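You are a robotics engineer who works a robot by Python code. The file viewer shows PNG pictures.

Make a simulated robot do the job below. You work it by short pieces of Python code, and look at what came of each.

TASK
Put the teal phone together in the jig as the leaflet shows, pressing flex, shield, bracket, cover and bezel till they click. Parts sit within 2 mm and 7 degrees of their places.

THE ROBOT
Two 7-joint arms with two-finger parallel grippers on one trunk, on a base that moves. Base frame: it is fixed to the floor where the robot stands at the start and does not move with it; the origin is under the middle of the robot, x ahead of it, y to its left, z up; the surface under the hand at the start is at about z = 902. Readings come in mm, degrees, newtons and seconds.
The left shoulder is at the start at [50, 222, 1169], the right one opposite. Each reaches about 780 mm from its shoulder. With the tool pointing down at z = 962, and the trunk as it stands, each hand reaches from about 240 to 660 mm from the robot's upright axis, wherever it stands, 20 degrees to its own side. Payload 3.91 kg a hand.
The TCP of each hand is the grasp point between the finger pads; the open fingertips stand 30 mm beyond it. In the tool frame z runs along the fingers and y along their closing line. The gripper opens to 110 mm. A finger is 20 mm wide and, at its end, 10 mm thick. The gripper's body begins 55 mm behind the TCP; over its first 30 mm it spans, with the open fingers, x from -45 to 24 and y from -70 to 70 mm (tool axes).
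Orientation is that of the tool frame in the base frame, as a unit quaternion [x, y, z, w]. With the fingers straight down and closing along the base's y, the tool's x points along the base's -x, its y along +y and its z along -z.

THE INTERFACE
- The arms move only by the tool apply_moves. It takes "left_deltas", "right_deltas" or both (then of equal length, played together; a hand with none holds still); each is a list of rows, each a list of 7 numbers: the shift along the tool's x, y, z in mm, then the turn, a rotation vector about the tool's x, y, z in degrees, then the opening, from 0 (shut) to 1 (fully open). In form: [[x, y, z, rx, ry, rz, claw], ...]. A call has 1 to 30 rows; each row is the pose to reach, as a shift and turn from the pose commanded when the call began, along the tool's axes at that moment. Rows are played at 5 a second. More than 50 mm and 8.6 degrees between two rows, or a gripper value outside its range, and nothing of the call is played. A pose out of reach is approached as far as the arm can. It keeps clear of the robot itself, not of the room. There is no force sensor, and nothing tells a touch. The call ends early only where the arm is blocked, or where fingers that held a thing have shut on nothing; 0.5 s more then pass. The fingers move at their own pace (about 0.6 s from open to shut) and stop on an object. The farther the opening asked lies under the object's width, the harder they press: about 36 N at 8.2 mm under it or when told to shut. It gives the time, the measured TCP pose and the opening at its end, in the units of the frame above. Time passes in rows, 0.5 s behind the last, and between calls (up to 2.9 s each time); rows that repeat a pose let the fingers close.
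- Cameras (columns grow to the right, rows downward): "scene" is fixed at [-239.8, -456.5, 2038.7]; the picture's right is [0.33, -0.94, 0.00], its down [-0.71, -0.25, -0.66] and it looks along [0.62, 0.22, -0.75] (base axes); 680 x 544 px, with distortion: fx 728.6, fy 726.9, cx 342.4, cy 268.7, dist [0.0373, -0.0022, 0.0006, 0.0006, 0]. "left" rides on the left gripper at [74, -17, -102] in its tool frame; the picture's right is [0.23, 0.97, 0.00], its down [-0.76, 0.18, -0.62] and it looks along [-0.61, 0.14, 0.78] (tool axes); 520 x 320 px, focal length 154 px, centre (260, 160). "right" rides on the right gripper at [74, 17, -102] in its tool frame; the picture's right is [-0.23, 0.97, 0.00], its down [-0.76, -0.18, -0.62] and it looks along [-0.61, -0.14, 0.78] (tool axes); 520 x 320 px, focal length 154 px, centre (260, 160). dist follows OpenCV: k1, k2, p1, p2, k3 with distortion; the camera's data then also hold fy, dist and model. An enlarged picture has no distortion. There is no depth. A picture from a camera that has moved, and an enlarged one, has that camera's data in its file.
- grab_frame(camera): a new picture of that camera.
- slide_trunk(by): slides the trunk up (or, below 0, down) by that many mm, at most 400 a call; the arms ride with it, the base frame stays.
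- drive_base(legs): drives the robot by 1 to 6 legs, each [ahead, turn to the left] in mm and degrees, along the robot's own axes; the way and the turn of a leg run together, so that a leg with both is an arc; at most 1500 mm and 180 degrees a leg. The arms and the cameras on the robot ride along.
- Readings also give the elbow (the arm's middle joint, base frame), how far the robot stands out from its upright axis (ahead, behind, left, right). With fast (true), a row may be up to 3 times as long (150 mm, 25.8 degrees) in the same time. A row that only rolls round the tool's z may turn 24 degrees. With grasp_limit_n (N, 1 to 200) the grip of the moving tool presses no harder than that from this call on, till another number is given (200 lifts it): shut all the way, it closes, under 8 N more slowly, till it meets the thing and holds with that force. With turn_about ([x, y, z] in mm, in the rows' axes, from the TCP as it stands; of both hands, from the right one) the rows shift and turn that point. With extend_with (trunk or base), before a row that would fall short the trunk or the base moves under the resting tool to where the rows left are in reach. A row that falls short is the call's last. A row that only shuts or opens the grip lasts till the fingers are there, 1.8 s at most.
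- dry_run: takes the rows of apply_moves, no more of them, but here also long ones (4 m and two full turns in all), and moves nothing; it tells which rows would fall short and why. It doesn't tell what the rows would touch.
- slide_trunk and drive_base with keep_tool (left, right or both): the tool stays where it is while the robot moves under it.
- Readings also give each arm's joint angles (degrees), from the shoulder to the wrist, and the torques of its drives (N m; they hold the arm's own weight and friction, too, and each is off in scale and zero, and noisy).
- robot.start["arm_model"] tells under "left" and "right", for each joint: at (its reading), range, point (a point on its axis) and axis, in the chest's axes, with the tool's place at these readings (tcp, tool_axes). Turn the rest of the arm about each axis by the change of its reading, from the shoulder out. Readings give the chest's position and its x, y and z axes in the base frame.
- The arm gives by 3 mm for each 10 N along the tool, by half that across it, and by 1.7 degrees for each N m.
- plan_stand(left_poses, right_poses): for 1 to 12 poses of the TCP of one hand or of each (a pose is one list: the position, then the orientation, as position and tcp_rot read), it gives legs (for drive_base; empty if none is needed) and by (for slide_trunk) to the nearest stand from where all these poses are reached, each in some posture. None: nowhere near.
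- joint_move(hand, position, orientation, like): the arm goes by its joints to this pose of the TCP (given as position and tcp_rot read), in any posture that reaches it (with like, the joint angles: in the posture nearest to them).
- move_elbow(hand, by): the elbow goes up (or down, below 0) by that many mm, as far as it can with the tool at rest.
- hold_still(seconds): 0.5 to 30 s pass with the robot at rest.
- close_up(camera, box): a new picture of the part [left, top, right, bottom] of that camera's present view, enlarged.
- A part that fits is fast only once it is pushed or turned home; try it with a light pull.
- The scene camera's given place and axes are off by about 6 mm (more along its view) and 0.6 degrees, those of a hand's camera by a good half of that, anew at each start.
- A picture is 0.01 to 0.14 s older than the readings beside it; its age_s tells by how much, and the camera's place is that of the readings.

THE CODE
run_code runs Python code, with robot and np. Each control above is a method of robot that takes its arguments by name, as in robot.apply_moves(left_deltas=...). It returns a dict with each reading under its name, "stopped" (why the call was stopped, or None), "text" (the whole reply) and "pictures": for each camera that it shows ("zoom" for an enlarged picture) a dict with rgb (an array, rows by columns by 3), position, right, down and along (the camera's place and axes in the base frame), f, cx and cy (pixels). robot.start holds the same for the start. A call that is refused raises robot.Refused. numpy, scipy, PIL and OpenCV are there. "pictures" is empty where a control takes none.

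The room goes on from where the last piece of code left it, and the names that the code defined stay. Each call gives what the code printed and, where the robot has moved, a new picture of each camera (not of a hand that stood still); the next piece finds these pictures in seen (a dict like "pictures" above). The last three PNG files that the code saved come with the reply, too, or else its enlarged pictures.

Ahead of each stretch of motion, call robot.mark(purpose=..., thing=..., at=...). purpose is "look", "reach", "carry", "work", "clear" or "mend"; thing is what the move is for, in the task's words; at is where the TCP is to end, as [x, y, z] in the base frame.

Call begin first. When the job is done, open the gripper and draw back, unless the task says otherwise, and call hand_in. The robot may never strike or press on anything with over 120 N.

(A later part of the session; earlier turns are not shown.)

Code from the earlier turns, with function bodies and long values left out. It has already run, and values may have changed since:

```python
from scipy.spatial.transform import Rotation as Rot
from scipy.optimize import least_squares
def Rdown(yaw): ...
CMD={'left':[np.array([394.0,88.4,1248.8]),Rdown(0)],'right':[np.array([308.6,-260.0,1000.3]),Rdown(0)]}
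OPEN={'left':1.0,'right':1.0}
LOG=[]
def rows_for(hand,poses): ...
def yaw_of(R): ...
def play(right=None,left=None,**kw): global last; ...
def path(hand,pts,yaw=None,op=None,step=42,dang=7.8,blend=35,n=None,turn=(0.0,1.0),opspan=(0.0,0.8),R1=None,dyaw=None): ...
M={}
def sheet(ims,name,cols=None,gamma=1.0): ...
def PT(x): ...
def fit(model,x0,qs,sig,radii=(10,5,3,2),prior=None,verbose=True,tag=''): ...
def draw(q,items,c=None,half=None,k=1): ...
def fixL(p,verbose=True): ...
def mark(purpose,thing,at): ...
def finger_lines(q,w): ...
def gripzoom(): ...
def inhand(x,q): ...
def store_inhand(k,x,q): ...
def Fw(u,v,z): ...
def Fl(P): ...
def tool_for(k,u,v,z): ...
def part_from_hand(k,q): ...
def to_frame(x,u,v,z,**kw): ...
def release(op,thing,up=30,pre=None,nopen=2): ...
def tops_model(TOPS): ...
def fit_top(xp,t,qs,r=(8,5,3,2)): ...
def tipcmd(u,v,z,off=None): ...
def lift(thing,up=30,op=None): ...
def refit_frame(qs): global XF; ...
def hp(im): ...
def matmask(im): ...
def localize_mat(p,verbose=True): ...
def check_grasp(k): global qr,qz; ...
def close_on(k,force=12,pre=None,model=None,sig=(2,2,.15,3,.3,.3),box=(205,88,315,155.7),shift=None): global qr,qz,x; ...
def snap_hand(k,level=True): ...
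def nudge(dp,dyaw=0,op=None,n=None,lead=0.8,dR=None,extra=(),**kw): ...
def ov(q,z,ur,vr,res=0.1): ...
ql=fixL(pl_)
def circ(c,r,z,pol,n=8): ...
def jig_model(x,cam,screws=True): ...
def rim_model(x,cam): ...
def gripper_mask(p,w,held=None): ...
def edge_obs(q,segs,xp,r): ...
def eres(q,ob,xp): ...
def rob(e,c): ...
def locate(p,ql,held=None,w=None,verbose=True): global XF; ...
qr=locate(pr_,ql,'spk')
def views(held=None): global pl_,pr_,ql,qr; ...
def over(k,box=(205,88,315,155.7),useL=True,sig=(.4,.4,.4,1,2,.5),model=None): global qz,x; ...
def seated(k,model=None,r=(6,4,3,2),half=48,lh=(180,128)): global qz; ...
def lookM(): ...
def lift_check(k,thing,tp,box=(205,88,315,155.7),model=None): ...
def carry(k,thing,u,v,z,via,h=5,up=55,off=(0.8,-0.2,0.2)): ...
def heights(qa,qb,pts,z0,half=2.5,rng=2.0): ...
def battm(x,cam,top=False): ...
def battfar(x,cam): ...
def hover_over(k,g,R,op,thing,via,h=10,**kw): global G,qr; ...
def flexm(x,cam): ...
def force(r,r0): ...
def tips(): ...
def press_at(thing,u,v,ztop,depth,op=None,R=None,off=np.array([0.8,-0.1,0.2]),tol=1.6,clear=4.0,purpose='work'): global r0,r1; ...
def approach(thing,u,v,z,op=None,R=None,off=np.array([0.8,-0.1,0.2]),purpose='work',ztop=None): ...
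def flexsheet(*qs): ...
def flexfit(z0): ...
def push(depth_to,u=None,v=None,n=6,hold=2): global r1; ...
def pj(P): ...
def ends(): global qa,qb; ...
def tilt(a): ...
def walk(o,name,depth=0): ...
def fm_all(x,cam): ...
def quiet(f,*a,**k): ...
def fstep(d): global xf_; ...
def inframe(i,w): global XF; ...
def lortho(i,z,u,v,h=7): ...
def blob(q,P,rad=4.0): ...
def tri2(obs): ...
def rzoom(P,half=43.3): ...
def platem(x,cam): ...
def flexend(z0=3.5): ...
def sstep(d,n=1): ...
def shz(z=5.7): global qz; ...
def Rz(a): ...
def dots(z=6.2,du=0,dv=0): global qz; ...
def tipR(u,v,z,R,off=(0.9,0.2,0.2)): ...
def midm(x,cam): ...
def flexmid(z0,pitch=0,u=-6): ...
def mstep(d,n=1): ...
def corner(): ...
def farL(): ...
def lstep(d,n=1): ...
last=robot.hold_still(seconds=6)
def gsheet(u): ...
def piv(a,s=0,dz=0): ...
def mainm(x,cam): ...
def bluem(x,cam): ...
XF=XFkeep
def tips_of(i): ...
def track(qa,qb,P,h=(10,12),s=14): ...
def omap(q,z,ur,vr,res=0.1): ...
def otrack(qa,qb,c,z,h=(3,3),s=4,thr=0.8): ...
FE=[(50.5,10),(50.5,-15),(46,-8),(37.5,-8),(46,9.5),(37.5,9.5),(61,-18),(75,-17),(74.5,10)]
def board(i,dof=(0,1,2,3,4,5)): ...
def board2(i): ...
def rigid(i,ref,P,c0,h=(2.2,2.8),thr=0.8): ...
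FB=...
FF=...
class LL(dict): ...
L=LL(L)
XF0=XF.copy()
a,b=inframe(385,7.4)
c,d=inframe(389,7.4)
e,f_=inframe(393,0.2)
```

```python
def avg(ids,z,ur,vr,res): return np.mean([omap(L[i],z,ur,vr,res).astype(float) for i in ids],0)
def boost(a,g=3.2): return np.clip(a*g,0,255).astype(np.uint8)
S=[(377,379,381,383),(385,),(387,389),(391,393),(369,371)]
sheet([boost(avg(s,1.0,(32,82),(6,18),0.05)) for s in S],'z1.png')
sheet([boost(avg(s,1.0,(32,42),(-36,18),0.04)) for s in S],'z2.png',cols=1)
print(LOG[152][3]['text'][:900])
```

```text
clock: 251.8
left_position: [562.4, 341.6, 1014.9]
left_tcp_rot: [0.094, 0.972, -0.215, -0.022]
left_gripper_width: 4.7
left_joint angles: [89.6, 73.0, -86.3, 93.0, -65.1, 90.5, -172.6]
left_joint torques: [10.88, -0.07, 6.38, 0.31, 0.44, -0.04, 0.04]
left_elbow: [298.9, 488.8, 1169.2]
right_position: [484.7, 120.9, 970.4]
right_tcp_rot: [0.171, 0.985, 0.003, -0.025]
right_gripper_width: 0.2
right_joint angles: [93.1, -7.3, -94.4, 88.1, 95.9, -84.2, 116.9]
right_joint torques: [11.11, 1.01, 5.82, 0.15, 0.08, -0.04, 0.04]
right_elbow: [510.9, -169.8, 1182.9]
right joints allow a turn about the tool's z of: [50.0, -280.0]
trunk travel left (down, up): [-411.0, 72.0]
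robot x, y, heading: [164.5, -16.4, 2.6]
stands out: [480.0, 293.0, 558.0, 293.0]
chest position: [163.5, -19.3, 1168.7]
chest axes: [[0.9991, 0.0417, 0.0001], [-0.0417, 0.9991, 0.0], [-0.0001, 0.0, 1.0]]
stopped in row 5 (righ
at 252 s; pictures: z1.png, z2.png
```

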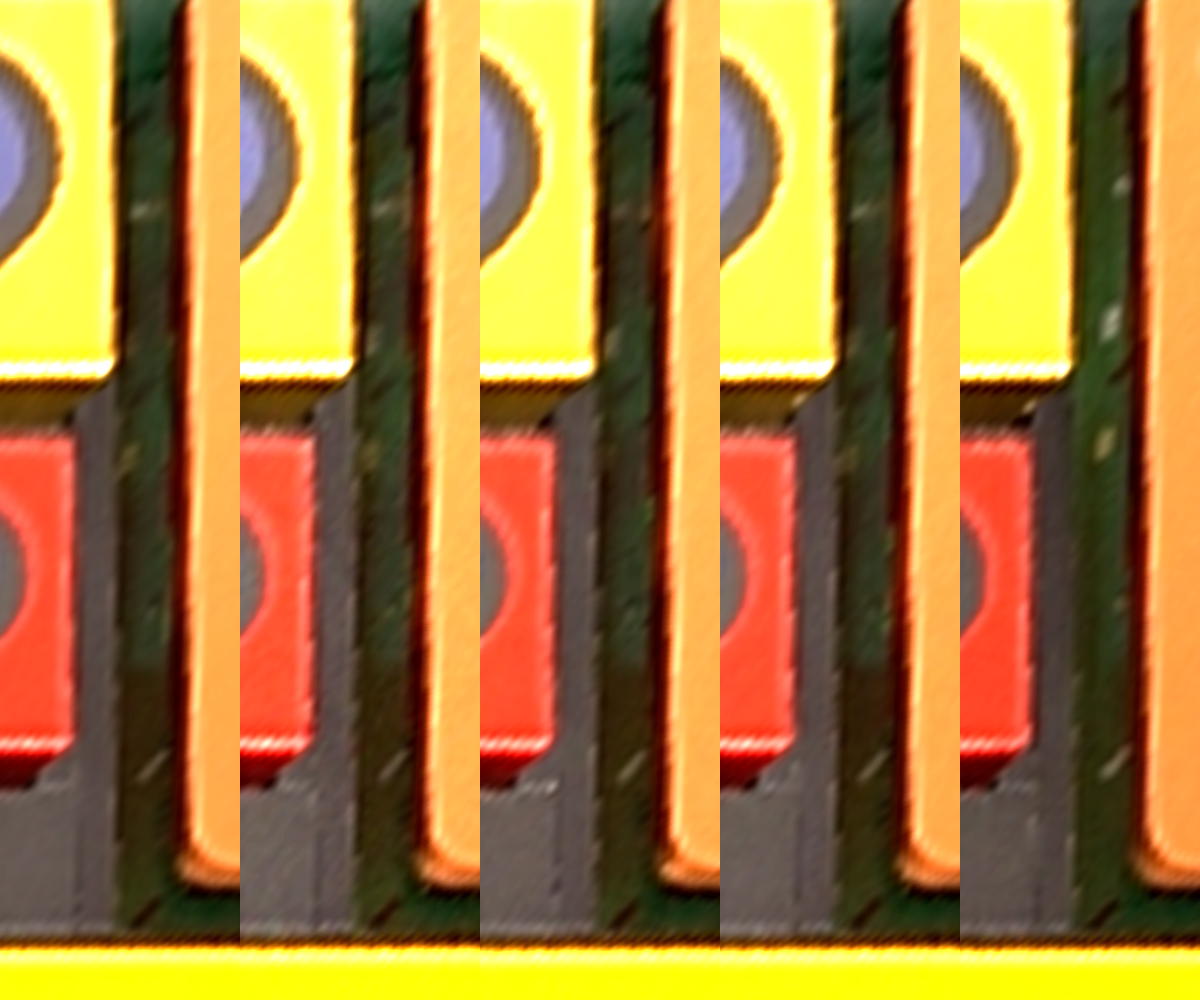

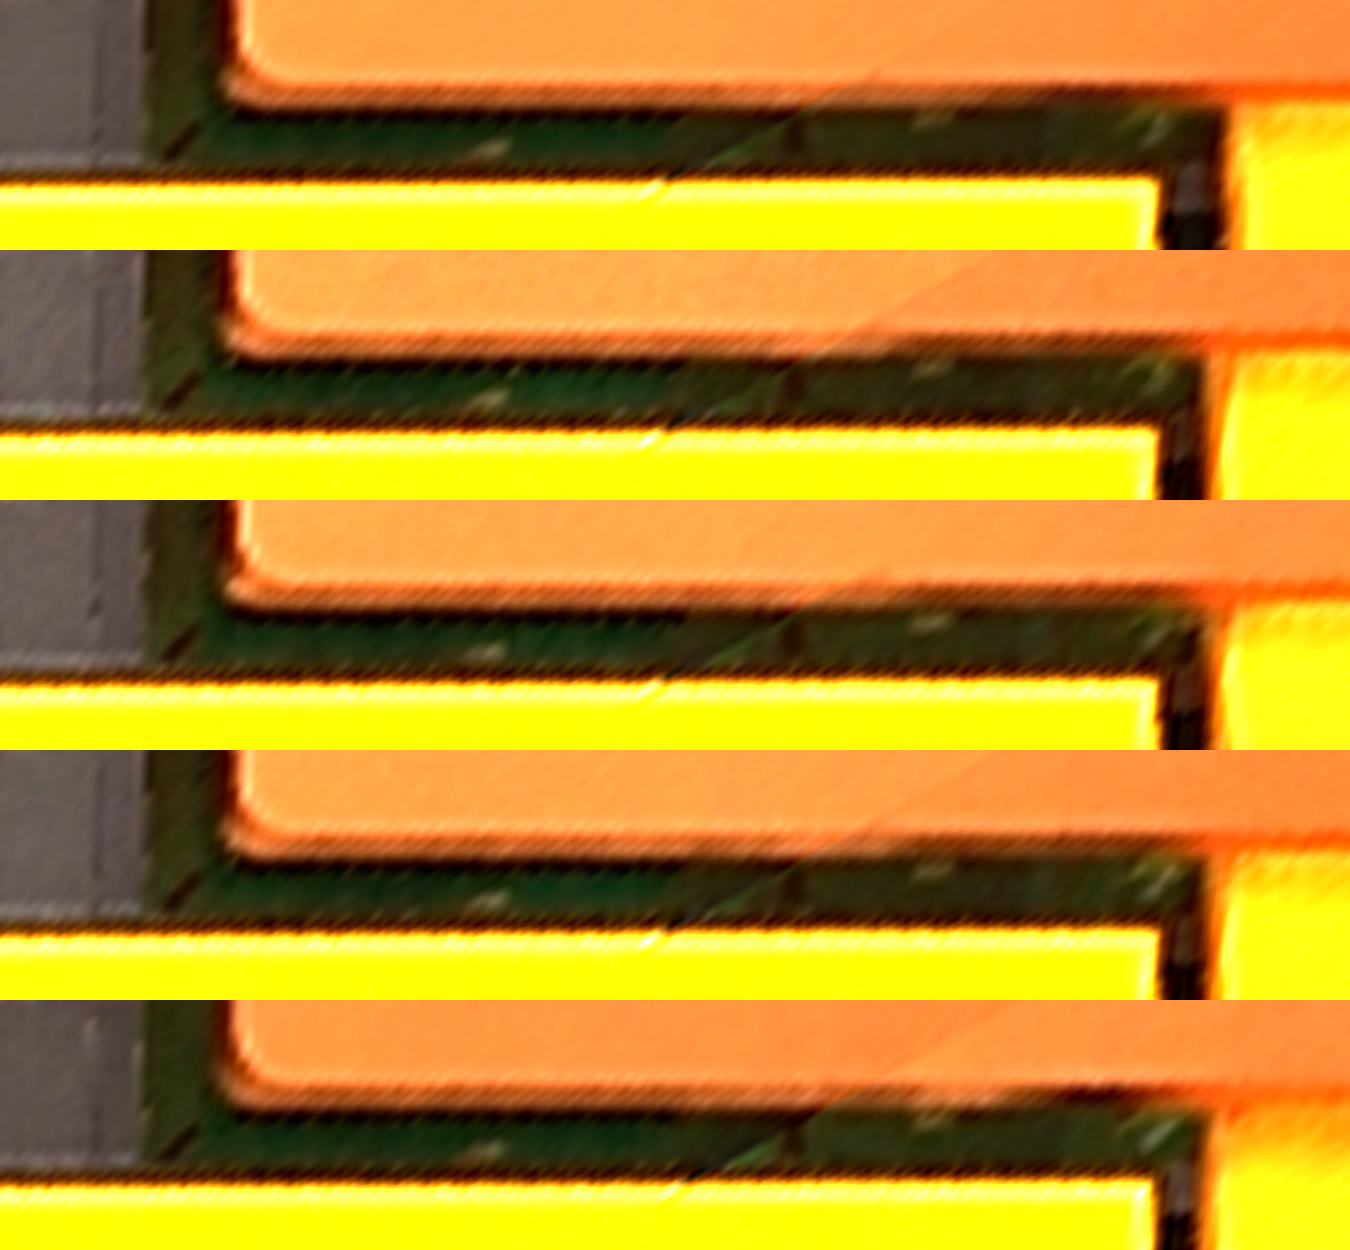

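```python
for i in (112,116,118,120,122,126,130,134,136,138,142,146,150,164,166,168,170,174,178,182,186,190,194,202,206):
    y,n,e=board2(i); a=otrack(L[90],L[i],(41,-30.5),2.6,h=(3,2.5),thr=0.7,s=6); b=otrack(L[90],L[i],(-48,-31.5),2.6,h=(3,2.5),thr=0.7,s=6)
    w=otrack(L[90],L[i],(82,-39),2.6,h=(3,3),thr=0.6); pred=y[:2]+np.radians(y[2])*np.array([19.5,-40.5])
    print(i,'tips',np.round(tips_of(i)[0],1),'board',y,'wall',w,'pad',pred,'flex',a,b)
sheet([draw(L[i],[],Fw(-5,-25,4),(65,250),1.5) for i in (134,136,138,142,146,150,174,178)],'z1.png',gamma=0.7)
```

```text
112 tips [ -4.4 -25.5   8.2] board [ 0.47  0.51  0.3  -0.  ] wall [0.08 0.65] pad [0.58 0.29] flex [0.5  1.08] [ 0.51 -0.01]
116 tips [ -5.5 -25.7   6.2] board [0.52 0.48 0.29 0.02] wall [0.17 0.64] pad [0.62 0.27] flex [0.56 1.04] [ 0.64 -0.04]
118 tips [ -5.2 -24.7   4.7] board [0.52 0.46 0.35 0.03] wall [0.13 0.67] pad [0.64 0.21] flex [0.56 1.  ] [ 0.57 -0.09]
120 tips [ -4.6 -24.9   3.5] board [ 0.69  0.44  0.28 -0.24] wall [0.16 0.66] pad [0.79 0.24] flex [0.67 1.23] [ 1.04 -0.2 ]
122 tips [ -5.1 -25.4  24.7] board [0.71 0.37 0.38 0.05] wall [0.2  0.66] pad [0.84 0.1 ] flex [nan nan] [nan nan]
126 tips [ -4.5 -25.1   5.5] board [ 0.68  0.39  0.46 -0.  ] wall [0.19 0.68] pad [0.84 0.07] flex [ 2.92 -2.35] [ 2.21 -2.67]
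130 tips [ -5.2 -24.4   5.2] board [0.62 0.42 0.1  0.07] wall [0.2  0.63] pad [0.65 0.35] flex [ 1.89 -1.67] [ 1.21 -1.17]
134 tips [ -5.3 -25.6   4.1] board [0.13 0.02 0.35 0.  ] wall [0.2  0.65] pad [ 0.25 -0.23] flex [ 0.69 -1.38] [ 0.5  -0.88]
136 tips [ -5.3 -25.6   4.1] board [0.13 0.02 0.35 0.  ] wall [0.2  0.65] pad [ 0.25 -0.23] flex [ 0.69 -1.39] [ 0.51 -0.88]
138 tips [ -5.2 -23.5   7.5] board [ 0.17 -0.06  0.47 -0.04] wall [0.21 0.62] pad [ 0.33 -0.39] flex [ 4.3  -4.21] [ 2.36 -3.29]
142 tips [ -5.9 -26.    4.6] board [-0.11 -0.56  0.71  0.01] wall [0.2  0.63] pad [ 0.13 -1.06] flex [ 0.56 -2.48] [ 0.09 -1.67]
146 tips [ -5.4 -25.6   4.4] board [ 0.07 -0.36  0.5   0.  ] wall [0.23 0.65] pad [ 0.24 -0.72] flex [ 0.99 -1.77] [ 0.58 -0.96]
150 tips [ -4.4 -25.4   8.3] board [ 0.46 -0.19  0.35  0.02] wall [0.25 0.63] pad [ 0.58 -0.44] flex [ 0.58 -0.47] [0.68 0.05]
164 tips [ -5.2 -25.6   7.7] board [0.38 0.03 0.16 0.04] wall [-0.04  0.65] pad [ 0.44 -0.08] flex [-0.16 -0.34] [-0.15  0.07]
166 tips [ -6.3 -25.1   4. ] board [0.44 0.06 0.17 0.03] wall [-0.02  0.66] pad [ 0.5  -0.06] flex [-0.04 -0.46] [-0.05  0.08]
168 tips [ -6.1 -25.    3.7] board [-0.1   0.07 -0.36  0.05] wall [-0.    0.64] pad [-0.22  0.33] flex [-0.44 -0.52] [-0.27  0.2 ]
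170 tips [ -6.2 -25.    6.8] board [-0.11  0.07 -0.34  0.03] wall [-0.03  0.66] pad [-0.23  0.31] flex [ 2.83 -5.23] [ 1.31 -4.51]
174 tips [ -5.6 -25.5   6.9] board [-0.12  0.13 -0.31  0.01] wall [-0.03  0.7 ] pad [-0.23  0.34] flex [ 3.3  -5.34] [ 1.89 -4.66]
178 tips [ -5.4 -25.6   3.4] board [ 0.07 -0.41  0.56 -0.28] wall [0.01 0.61] pad [ 0.26 -0.81] flex [-0.16 -0.42] [0.23 0.02]
182 tips [ -4.9 -24.9   7.8] board [ 0.08 -0.5   0.59  0.01] wall [0.15 0.6 ] pad [ 0.28 -0.92] flex [ 0.3  -1.23] [ 0.4  -0.49]
186 tips [ -5.  -24.4   5.2] board [ 0.11 -0.48  0.58 -1.43] wall [0.14 0.68] pad [ 0.31 -0.9 ] flex [-1.36  0.18] [2.17 0.96]
190 tips [ -5.8 -24.3   4.9] board [-0.18 -0.47  0.43 -1.61] wall [0.11 0.67] pad [-0.03 -0.77] flex [-2.32  0.56] [1.48 1.16]
194 tips [ -5.9 -24.3   4.7] board [-0.23 -0.4   0.37 -1.63] wall [0.07 0.73] pad [-0.1  -0.66] flex [-2.55  1.28] [1.33 1.54]
202 tips [ -5.2 -24.5   4.8] board [-0.27 -0.46  0.43 -1.56] wall [0.01 0.71] pad [-0.13 -0.77] flex [-1.54  0.38] [2.23 0.83]
206 tips [ -4.7 -24.5   6.9] board [-0.05 -0.53  0.62  0.04] wall [0.13 0.63] pad [ 0.16 -0.97] flex [-0.04 -1.26] [ 3.28 -0.49]
at 252 s; pictures: z1.png
```

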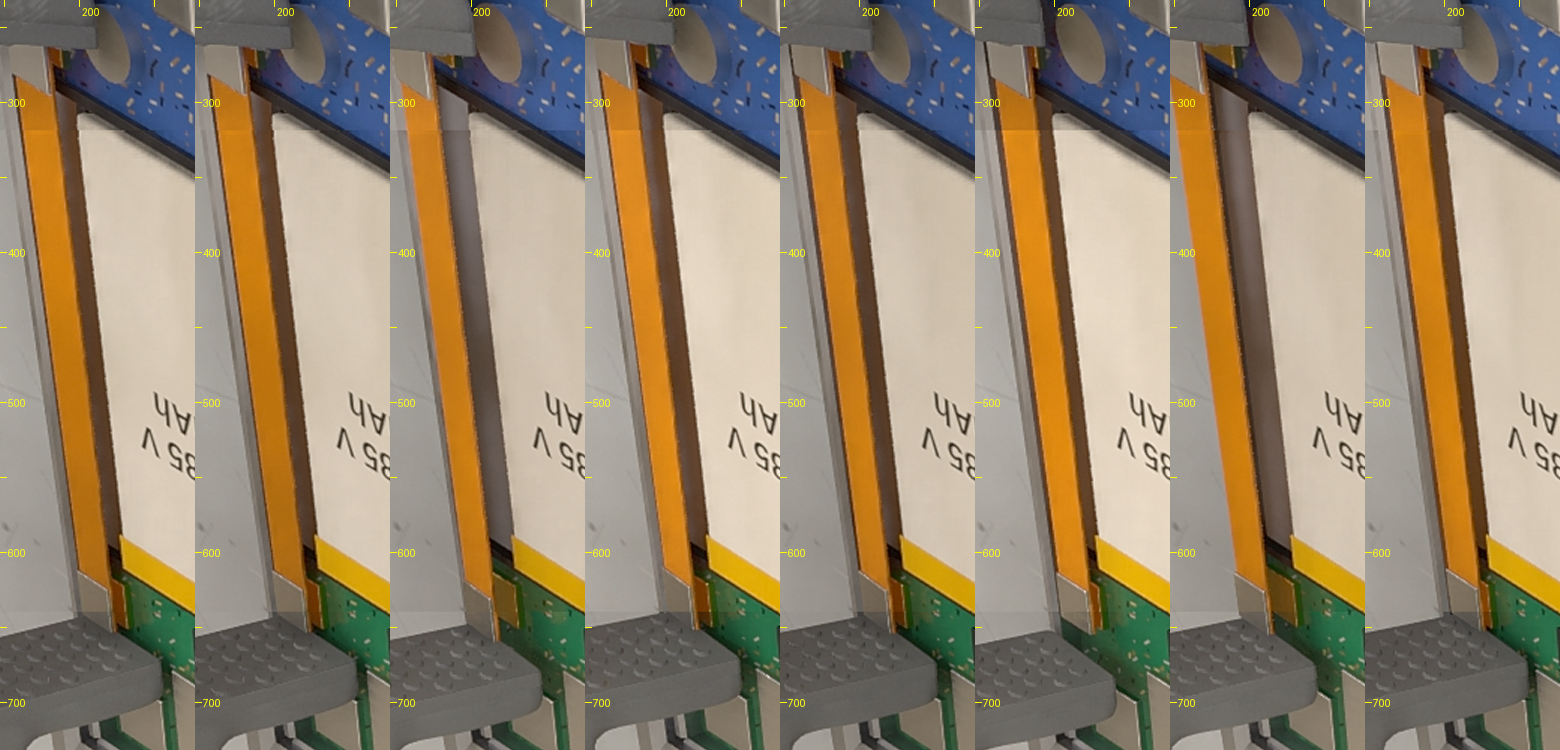

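```python
def Rfr(p,r,yaw=90):
    Z=Rot.from_euler('z',XF[3],degrees=True)
    return Z*Rot.from_euler('y',r,degrees=True)*Rot.from_euler('x',p,degrees=True)*Z.inv()*Rdown(XF[3]+yaw)
def corners():
    w=last['right_gripper_width']; C=np.array([Fl(qr['tp']+qr['Rt']@[9.8,s*w/2,30.3]) for s in (1,-1)]); return C[np.argsort(C[:,0])]
print((Rfr(23,0)*LOG[144][2].inv()).as_rotvec(degrees=True))
RW=Rfr(12,-3)
e=tipR(-37.6,-23.9,11.5,RW); mark('mend','flex',tipR(-37.6,-23.9,6.4,RW))
p0=CMD['right'][0]
pr=path('right',[p0+[0,0,16],e+[0,0,16],e+[0,0,2]],R1=RW,op=50,dang=8.4,turn=(0.15,0.85),opspan=(0.3,0.8),blend=12)+[(e,RW,50/110)]
for p,R,o in pr:
    pts=np.array([Fl(p+R.apply([x_,s*(o*55+t_),30])) for x_ in (-10,10) for s in (1,-1) for t_ in (0,10)]); print(np.round(Fl(p+R.apply([0,0,30])),1),'low %.1f'%pts[:,2].min(),'yaw %.0f'%yaw_of(R))
print(robot.dry_run(right_deltas=rows_for('right',pr))['text'])
```

```text
[-0.   -0.01  0.06]
[-68.7 -30.   13.3] low 12.7 yaw -20
[-68.7 -30.   15.6] low 15.1 yaw -20
[-68.7 -30.   18.8] low 18.3 yaw -20
[-68.1 -29.8  22. ] low 21.6 yaw -14
[-66.1 -29.5  24.8] low 24.6 yaw -6
[-62.9 -29.1  26.6] low 26.2 yaw 3
[-59.3 -28.7  27.4] low 26.6 yaw 11
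[-55.6 -28.2  27.6] low 26.4 yaw 19
[-52.1 -27.7  27.5] low 26.1 yaw 27
[-48.6 -27.1  27.4] low 25.8 yaw 36
[-45.3 -26.5  27. ] low 25.4 yaw 44
[-42.2 -25.8  26.1] low 24.1 yaw 52
[-39.7 -25.2  24.3] low 21.6 yaw 60
[-38.5 -24.6  21.6] low 17.9 yaw 69
[-38.4 -24.4  18.4] low 14.5 yaw 71
[-38.4 -24.4  15.7] low 11.8 yaw 71
[-38.4 -24.4  13.9] low 10.0 yaw 71
[-38.4 -24.4  13.3] low 9.4 yaw 71
[-38.4 -24.4  11.3] low 7.4 yaw 71
every row is in reach
at 252 s; pictures: scene
```

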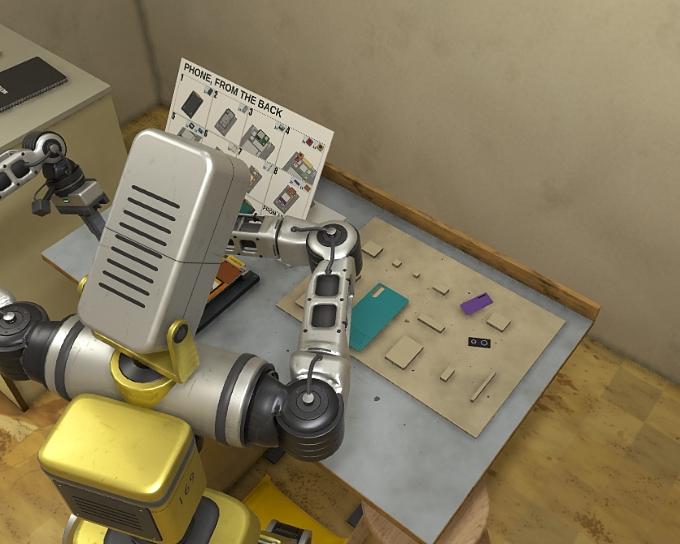

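```python
play(right=pr,grasp_limit_n=200)
def status(r0=None,ref=None):
    views(); i=len(M)-1; 
    print('tips',tips(),'corners',corners().round(1).tolist(),'w',last['right_gripper_width'])
    if r0 is not None: f=force(last,r0); print('force in frame',PT(XF)[0].T@f)
    L['now']=ql
    print('flex plate',otrack(L[393],ql,(-47,-33),2.6,h=(3,3.5),thr=0.6),'board far',otrack(L[393],ql,(63,11.6),1.0,h=(8,1.0),s=2,thr=0.3),'jig',otrack(L[393],ql,(-84,42),8.9,h=(6,6)),'shield',otrack(L[393],ql,(74.5,9),5.2))
    qz=rzoom(Fw(-35,-28,4),60)
    sheet([draw(ql,[],Fw(5,-20,4),(120,340),1.3),draw(qz,[],k=1.5)],'z1.png',gamma=0.75)
    sheet([boost(avg(s,1.0,(32,82),(6,18),0.06)) for s in ((391,393),('now',),(369,371))],'z2.png')
status(); r_free=last; print(flexend(4.5))
```

```text
right t 255.9 pos [509.6 111.1 968.5] cmd [510.24 111.26 968.8 ] yaw 70.79 (cmd 70.79) tilt [ 6.53 10.27] w 50.3 stop None
   q [92.7, 0.4, -95.3, 98.4, 83.3, -75.4, 30.6] tau [10.72, 0.71, 5.75, 0.2, -0.2, 0.13, 0.05] elb [522.2, -207.1, 1180.9]
located [(95, 0.16), (48, 0.98), (88, 0.19), (8, 0.1)] tool [510.68 110.7  968.47] yaw 70.81 - cmd [ 0.43 -0.56 -0.33] frame in jig [-0.58  0.43] 0.02
tips [-37.83 -24.68  10.96] corners [[-62.8, -34.2, 7.4], [-12.6, -34.2, 9.9]] w 50.3
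flex plate [-0.08 -0.  ] board far [-0.08  0.06] jig [-0.01  0.01] shield [-0.    0.01]
[-55.83 -29.83   4.89]
at 256 s; pictures: scene, right, z1.png, z2.png
```

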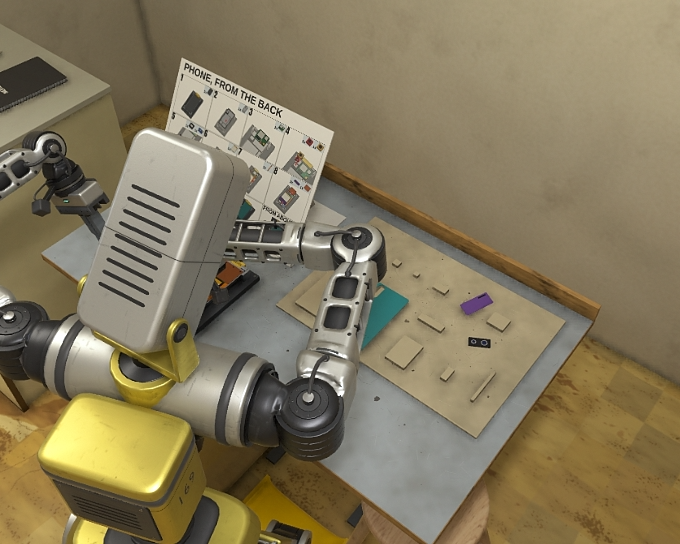

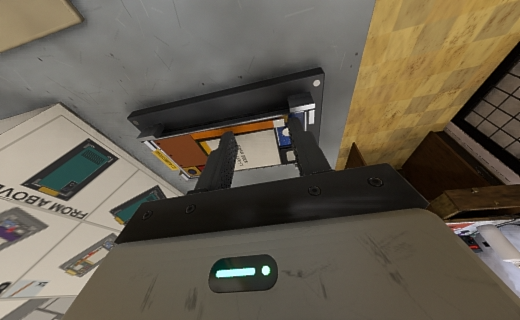

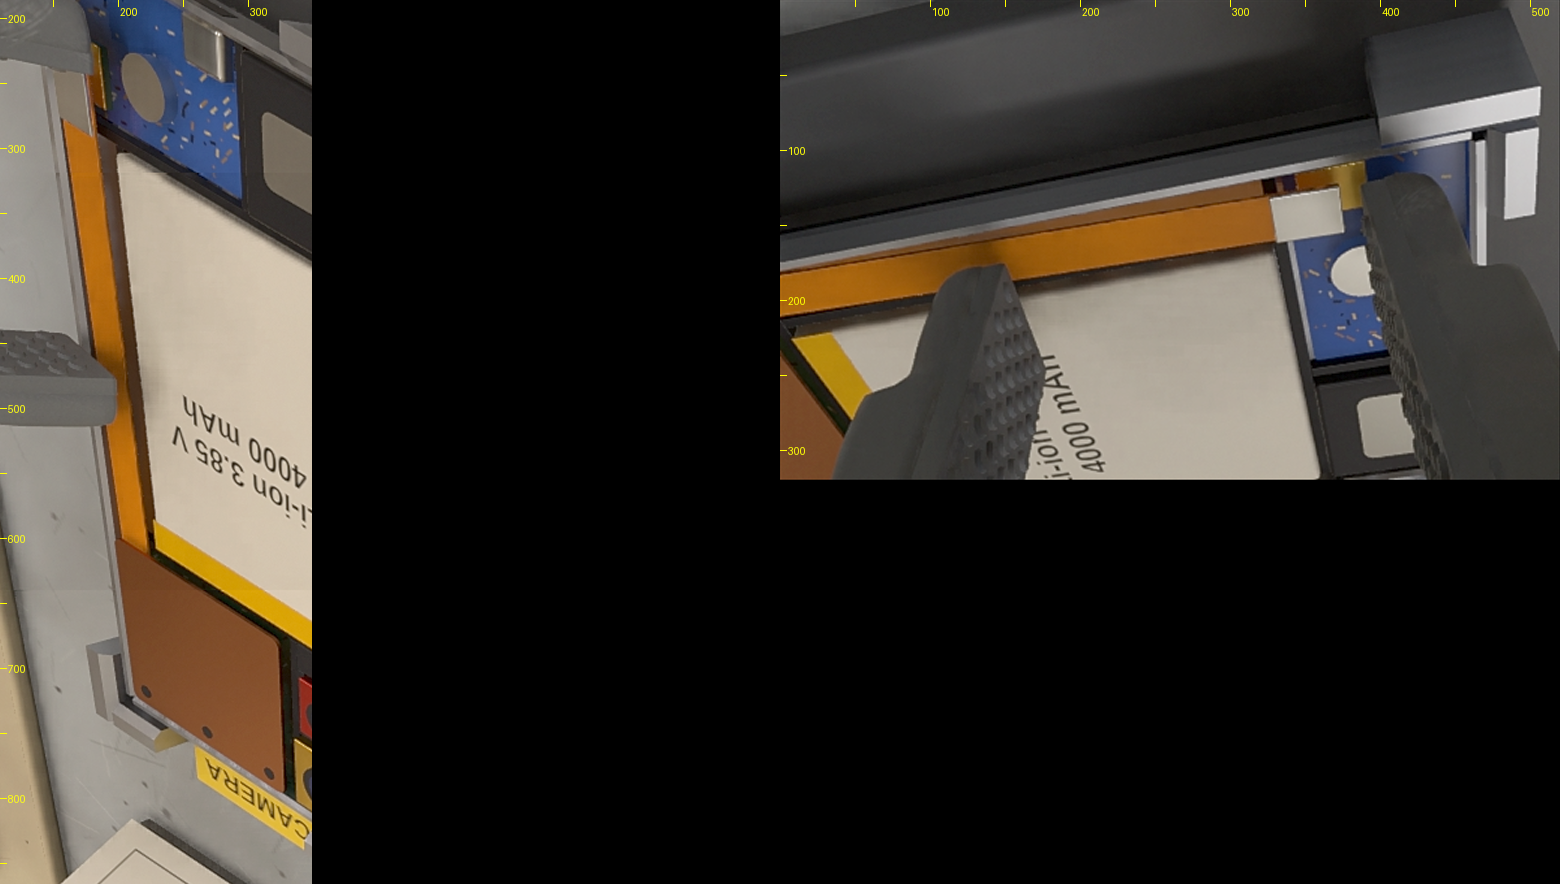

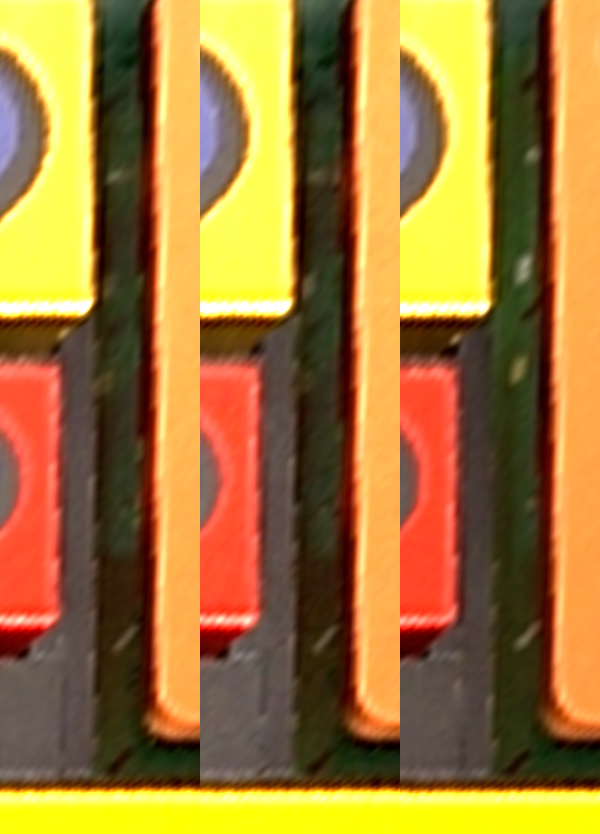

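```python
RF=PT(XF)[0]
def frows(ds,op=None,dr=None):
    p,R=CMD['right']; o=OPEN['right'] if op is None else op/110; RF=PT(XF)[0]
    return [(p+RF@np.array(d[:3],float),(Rot.from_rotvec(RF@[0,d[3],0],degrees=True)*R if len(d)>3 else R),o) for d in ds]
pr=frows([(0,0.7,-2),(0.2,0.9,-3.6),(0.5,0.9,-4.2),(2.0,0.9,-4.3),(4.5,0.9,-4.3),(7.5,0.9,-4.3)])
mark('mend','flex',pr[-1][0]); play(right=pr); status(r_free)
```

```text
right t 257.5 pos [517.6 108.6 963.9] cmd [517.62 109.64 964.5 ] yaw 70.79 (cmd 70.79) tilt [ 6.53 10.27] w 50.3 stop None
   q [92.1, 0.8, -95.6, 97.1, 83.1, -75.0, 29.0] tau [11.44, 0.72, 5.91, 0.1, -0.17, 0.11, 0.01] elb [519.9, -211.7, 1181.1]
located [(90, 0.15), (50, 0.21), (84, 0.3), (8, 0.04)] tool [518.39 109.18 963.99] yaw 70.78 - cmd [ 0.77 -0.46 -0.51] frame in jig [0.3  0.25] 0.14
tips [-31.02 -23.35   6.47] corners [[-56.0, -32.8, 2.9], [-5.8, -32.9, 5.4]] w 50.3
force in frame [ 0.25 -0.31  1.39]
flex plate [nan nan] board far [0.67 0.08] jig [ 0.32 -0.01] shield [0.84 0.07]
at 258 s; pictures: scene, right, z1.png, z2.png
```

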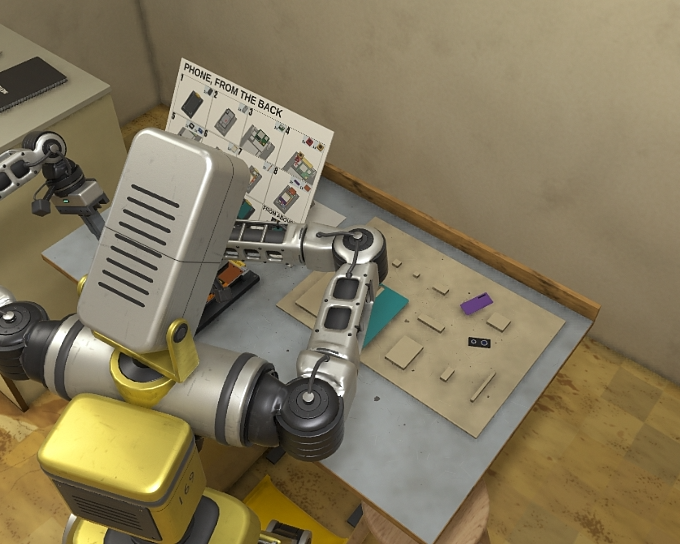

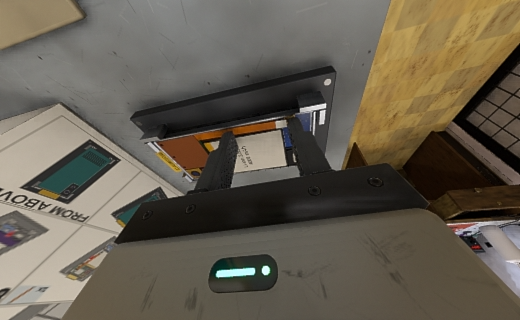

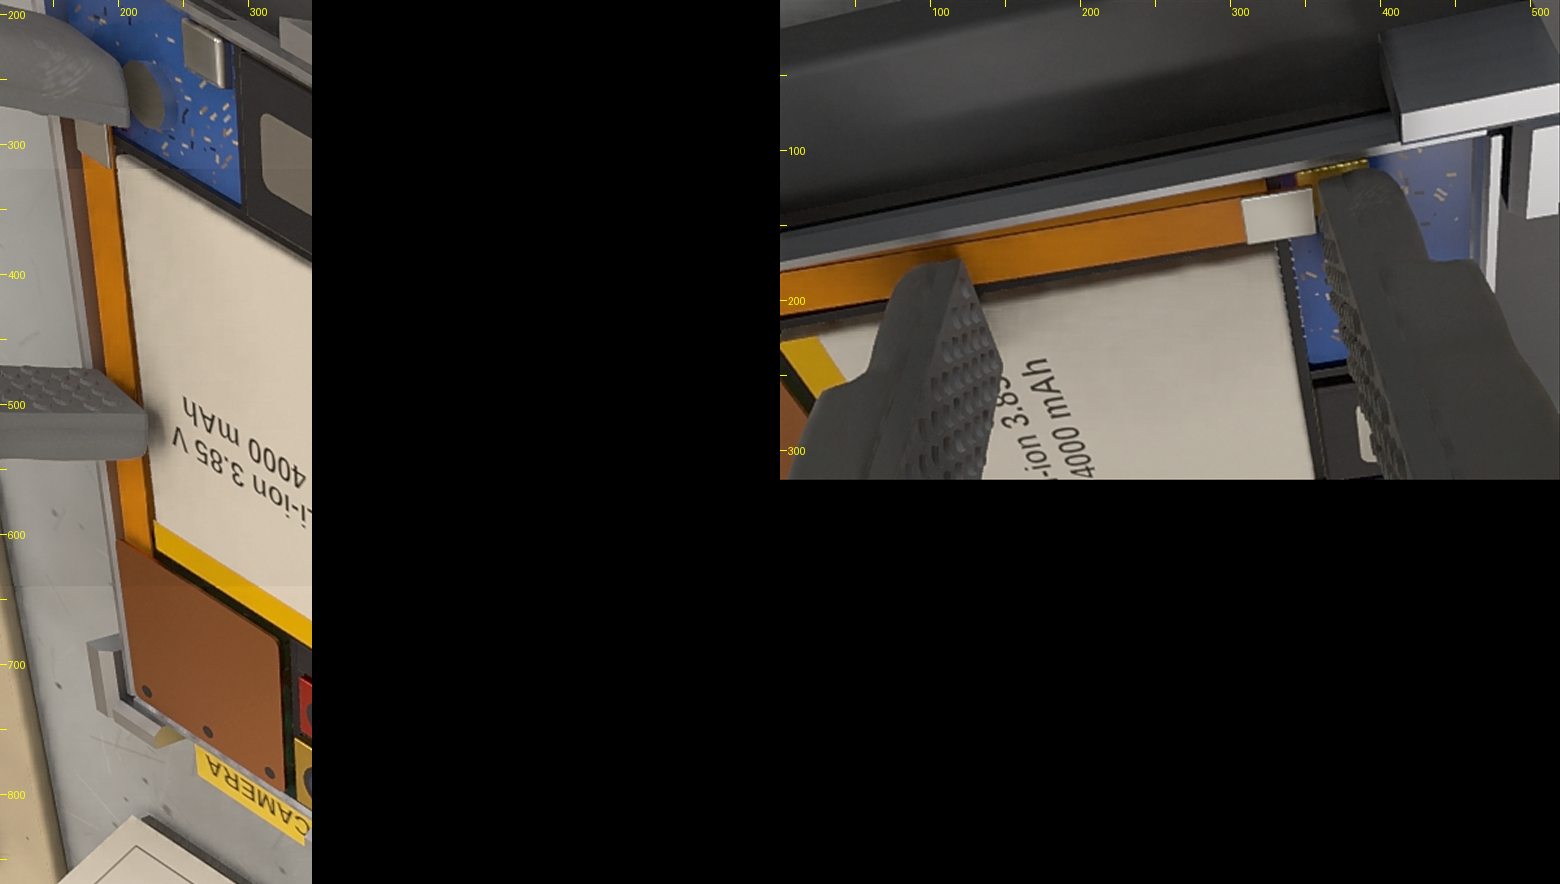

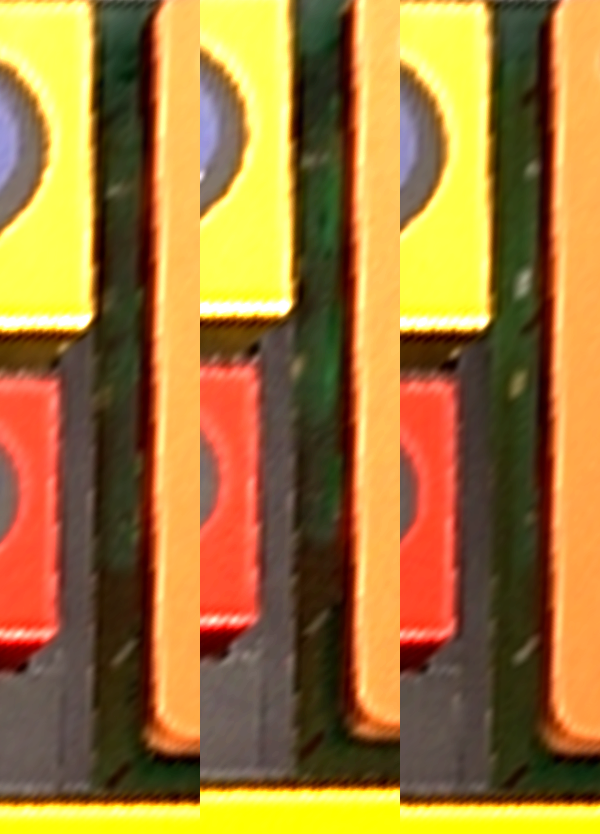

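```python
def flexend2(u,z0=4.5,v=-30):
    x=fit(platem,[*Fw(u,v,z0),XF[3]+0.4,0,0],[rzoom(Fw(-45,-30,4)),ql],[2,2,1.5,.3,.2,.5],(8,5,3,2),verbose=True); return Fl(x[:3])
print(flexend2(-51))
print(flexmid(3.7,1.2))
q1=rzoom(Fw(-50,-30,4),22); q2=rzoom(Fw(20,-30,4),30)
sheet([draw(q1,[finger_lines(q1,49.3)],k=1.5),draw(q2,[],k=1.5),draw(ql,[],Fw(-50,-28,4),(78,48),5),draw(ql,[],Fw(28,-28,4),(78,48),5)],'z1.png',cols=2,gamma=0.75)
print('jig',otrack(L[393],ql,(95,0),0,h=(5,12)),otrack(L[393],ql,(72,-43),8.9,h=(6,2.5)))
```

```text
 fit [500.95 115.63 931.34 -18.74   0.05   0.15] sd [0.06 0.09 0.1  0.22 0.2  0.27] n/med [(18, 0.54), (26, 0.79)]
[-51.08 -29.15   3.14]
[-30.     3.04  -1.48   0.21]
jig [-0.01  0.02] [-0.06  0.01]
at 258 s; pictures: z1.png
```

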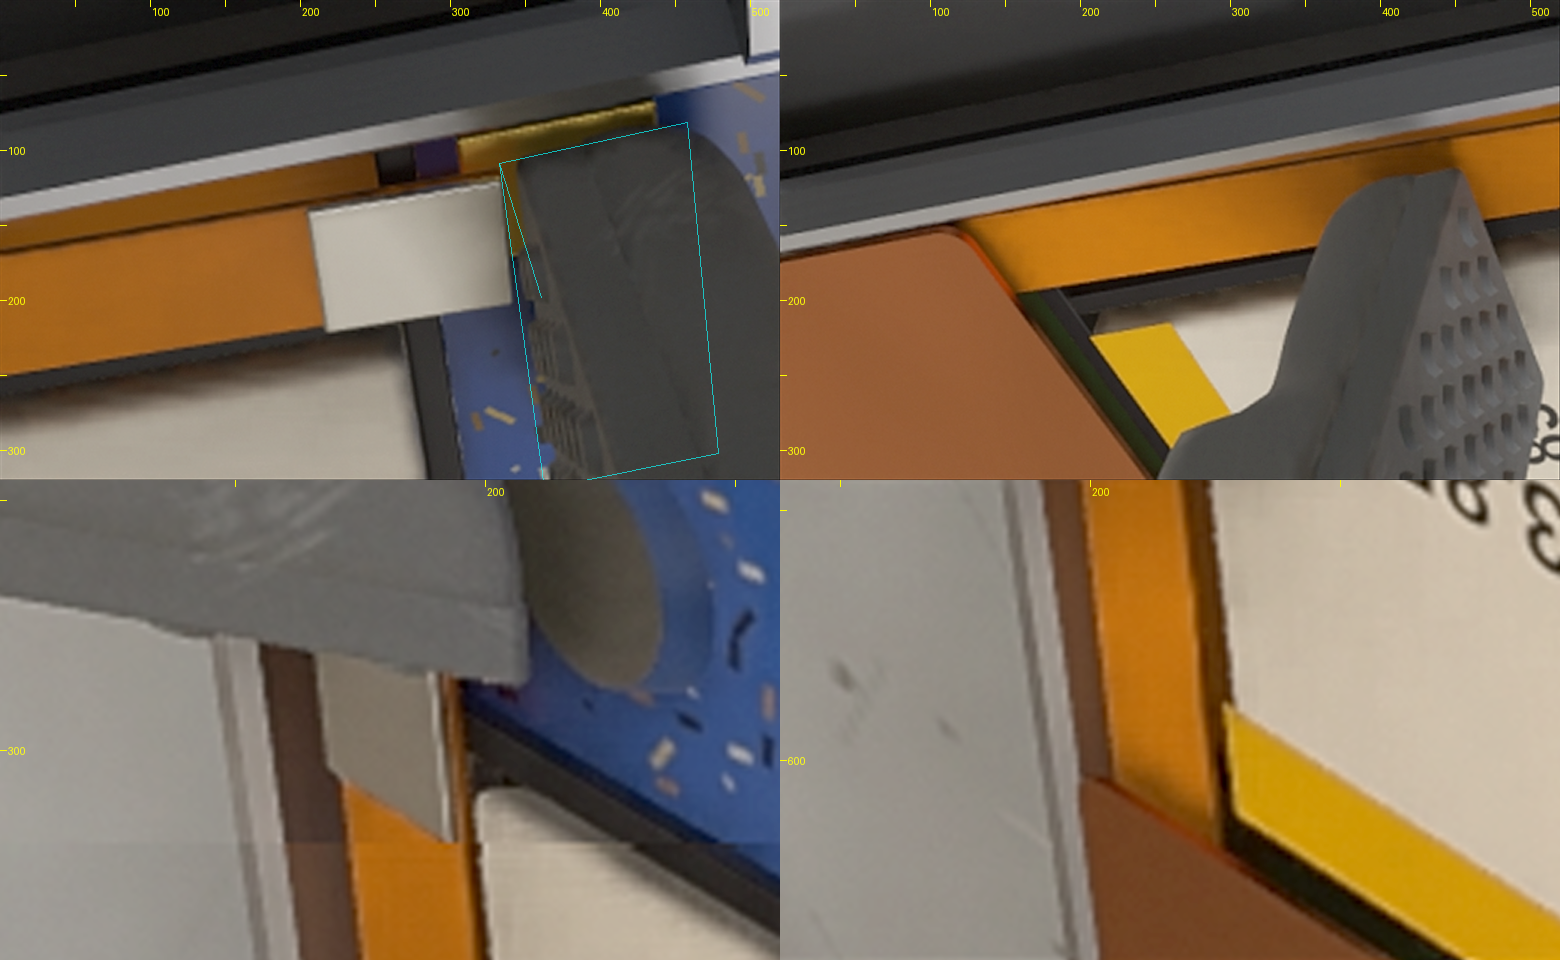

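```python
pr=frows([(-0.5,0.3,0.9,2.5),(-0.5,0.8,0.8,5),(-0.5,1.0,-0.7,5),(-0.5,1.0,-1.8,5),(-1.3,1.0,-1.9,5),(-2.5,1.0,-1.9,5)])
mark('mend','flex',pr[-1][0]); play(right=pr); status(r_free); print(flexend2(-52.5,3)); print(flexmid(3.0,0))
```

```text
right t 258.9 pos [516.3 110.4 964.7] cmd [515.59 111.4  962.6 ] yaw 70.87 (cmd 70.79) tilt [ 2.28 11.95] w 50.3 stop None
   q [90.2, 1.9, -93.9, 95.6, 86.2, -74.4, 26.2] tau [10.62, -0.76, 5.05, 0.7, 0.16, 0.11, 0.11] elb [515.2, -214.2, 1170.2]
located [(89, 0.18), (44, 0.19), (83, 0.18), (8, 0.06)] tool [517.76 110.46 963.98] yaw 70.78 - cmd [ 2.17 -0.94  1.37] frame in jig [0.32 0.21] 0.16
tips [-34.45 -22.17   6.46] corners [[-59.7, -31.6, 4.9], [-9.4, -31.8, 3.3]] w 50.3
force in frame [-2.11  0.44 -1.16]
flex plate [nan nan] board far [0.71 0.04] jig [ 0.23 -0.02] shield [0.85 0.03]
 fit [500.74 115.2  930.83 -18.82   0.01  -0.22] sd [0.07 0.09 0.12 0.24 0.2  0.31] n/med [(20, 0.53), (24, 0.55)]
[-51.16 -29.56   2.63]
[-30.72   2.74  -0.49  -0.55]
at 259 s; pictures: scene, right, z1.png, z2.png
```

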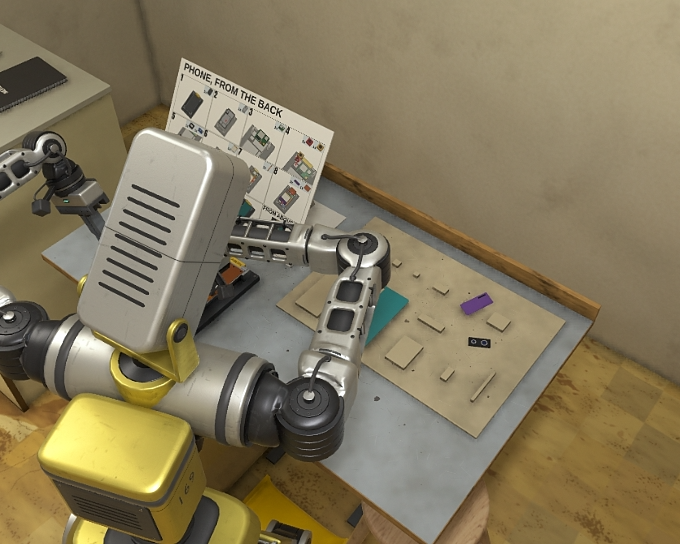

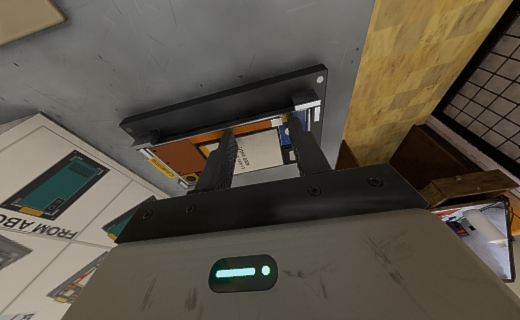

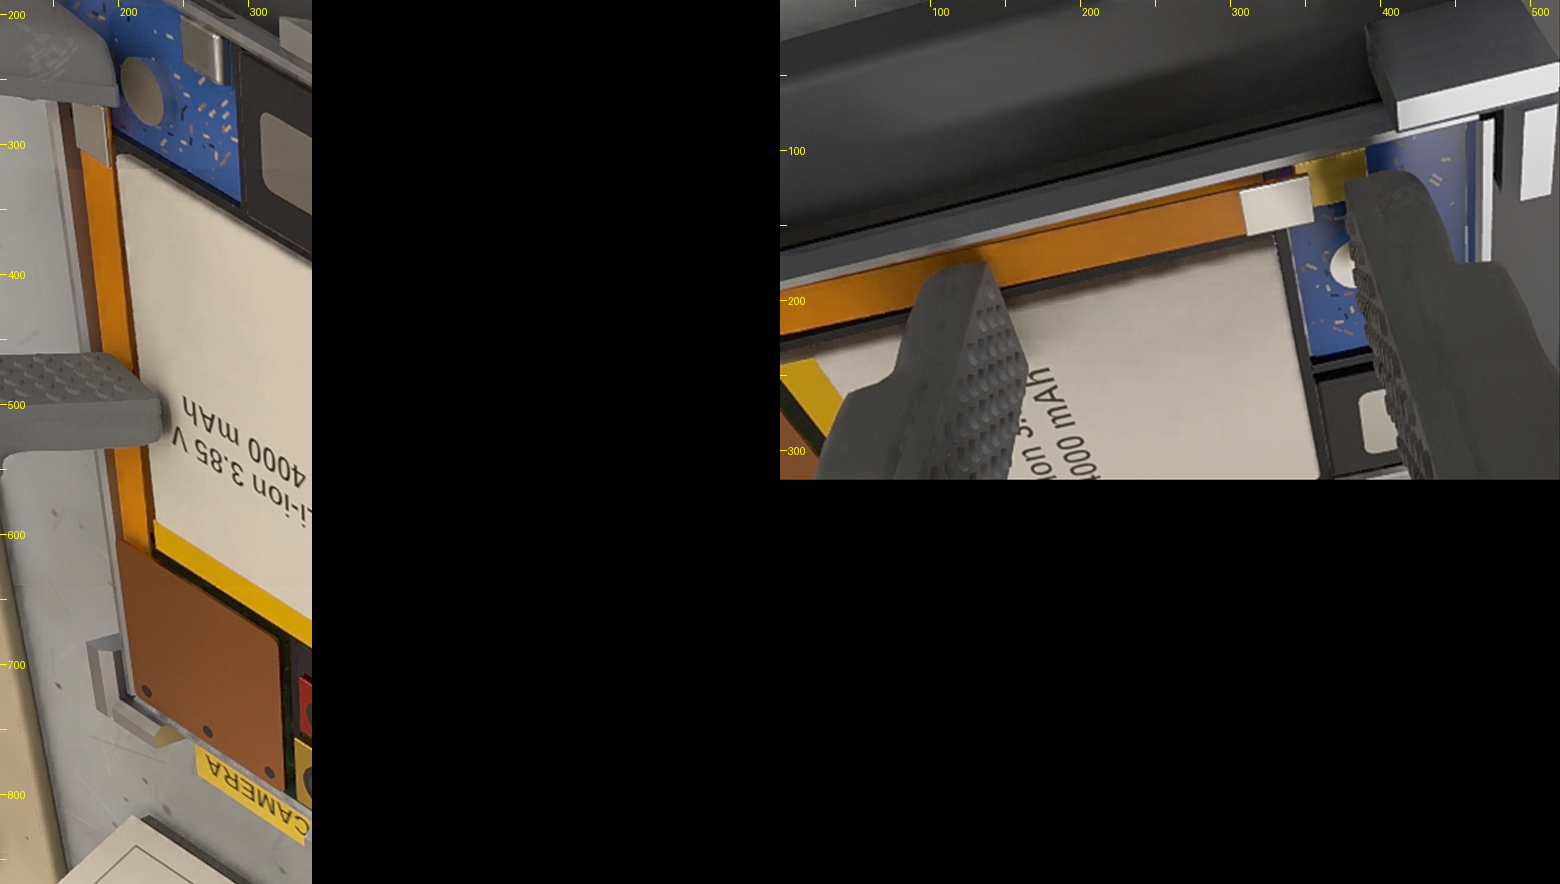

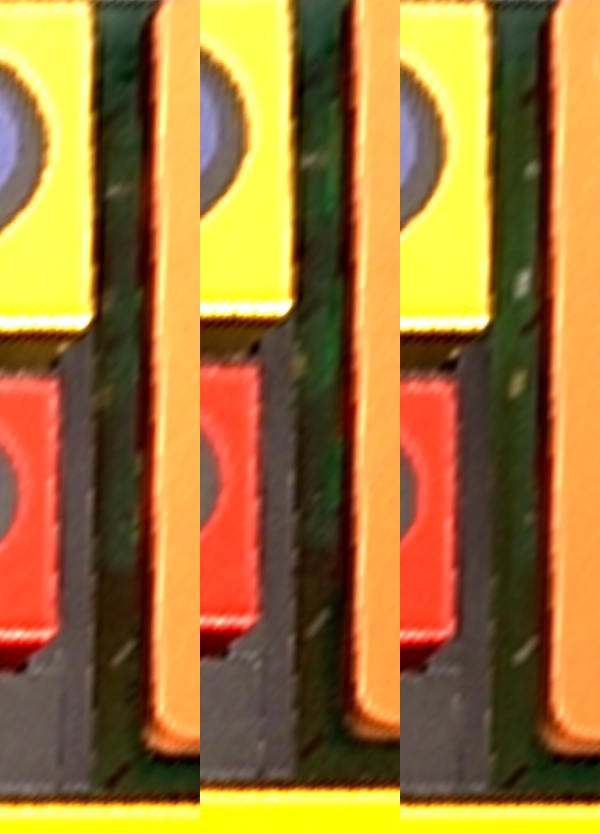

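```python
pr=frows([(-1.2,0,0),(-2.5,0,0)])
mark('mend','flex',pr[-1][0]); play(right=pr); status(r_free); print(flexend2(-53,2.7)); print(flexmid(2.7,0))
```

```text
right t 259.5 pos [514.7 112.1 964.8] cmd [513.22 112.22 962.6 ] yaw 70.77 (cmd 70.79) tilt [ 2.51 11.82] w 50.4 stop None
   q [90.2, 1.6, -94.0, 95.8, 86.0, -74.4, 26.7] tau [9.59, -1.13, 4.49, 0.81, 0.32, 0.25, 0.09] elb [521.2, -215.9, 1167.9]
located [(89, 0.2), (41, 0.24), (82, 0.16), (8, 0.08)] tool [515.96 111.09 963.88] yaw 70.74 - cmd [ 2.74 -1.13  1.27] frame in jig [0.25 0.18] 0.18
tips [-36.22 -22.16   6.35] corners [[-61.5, -31.6, 4.8], [-11.1, -31.8, 3.3]] w 50.4
force in frame [-2.87  1.31 -3.8 ]
flex plate [2.24 2.91] board far [0.62 0.12] jig [0.23 0.07] shield [0.83 0.07]
 fit [499.12 115.76 930.79 -18.84   0.02  -0.23] sd [0.06 0.1  0.12 0.24 0.2  0.31] n/med [(17, 0.4), (21, 0.45)]
[-52.82 -29.53   2.59]
[-30.71   2.74  -0.46  -0.56]
at 260 s; pictures: scene, z1.png, z2.png
```

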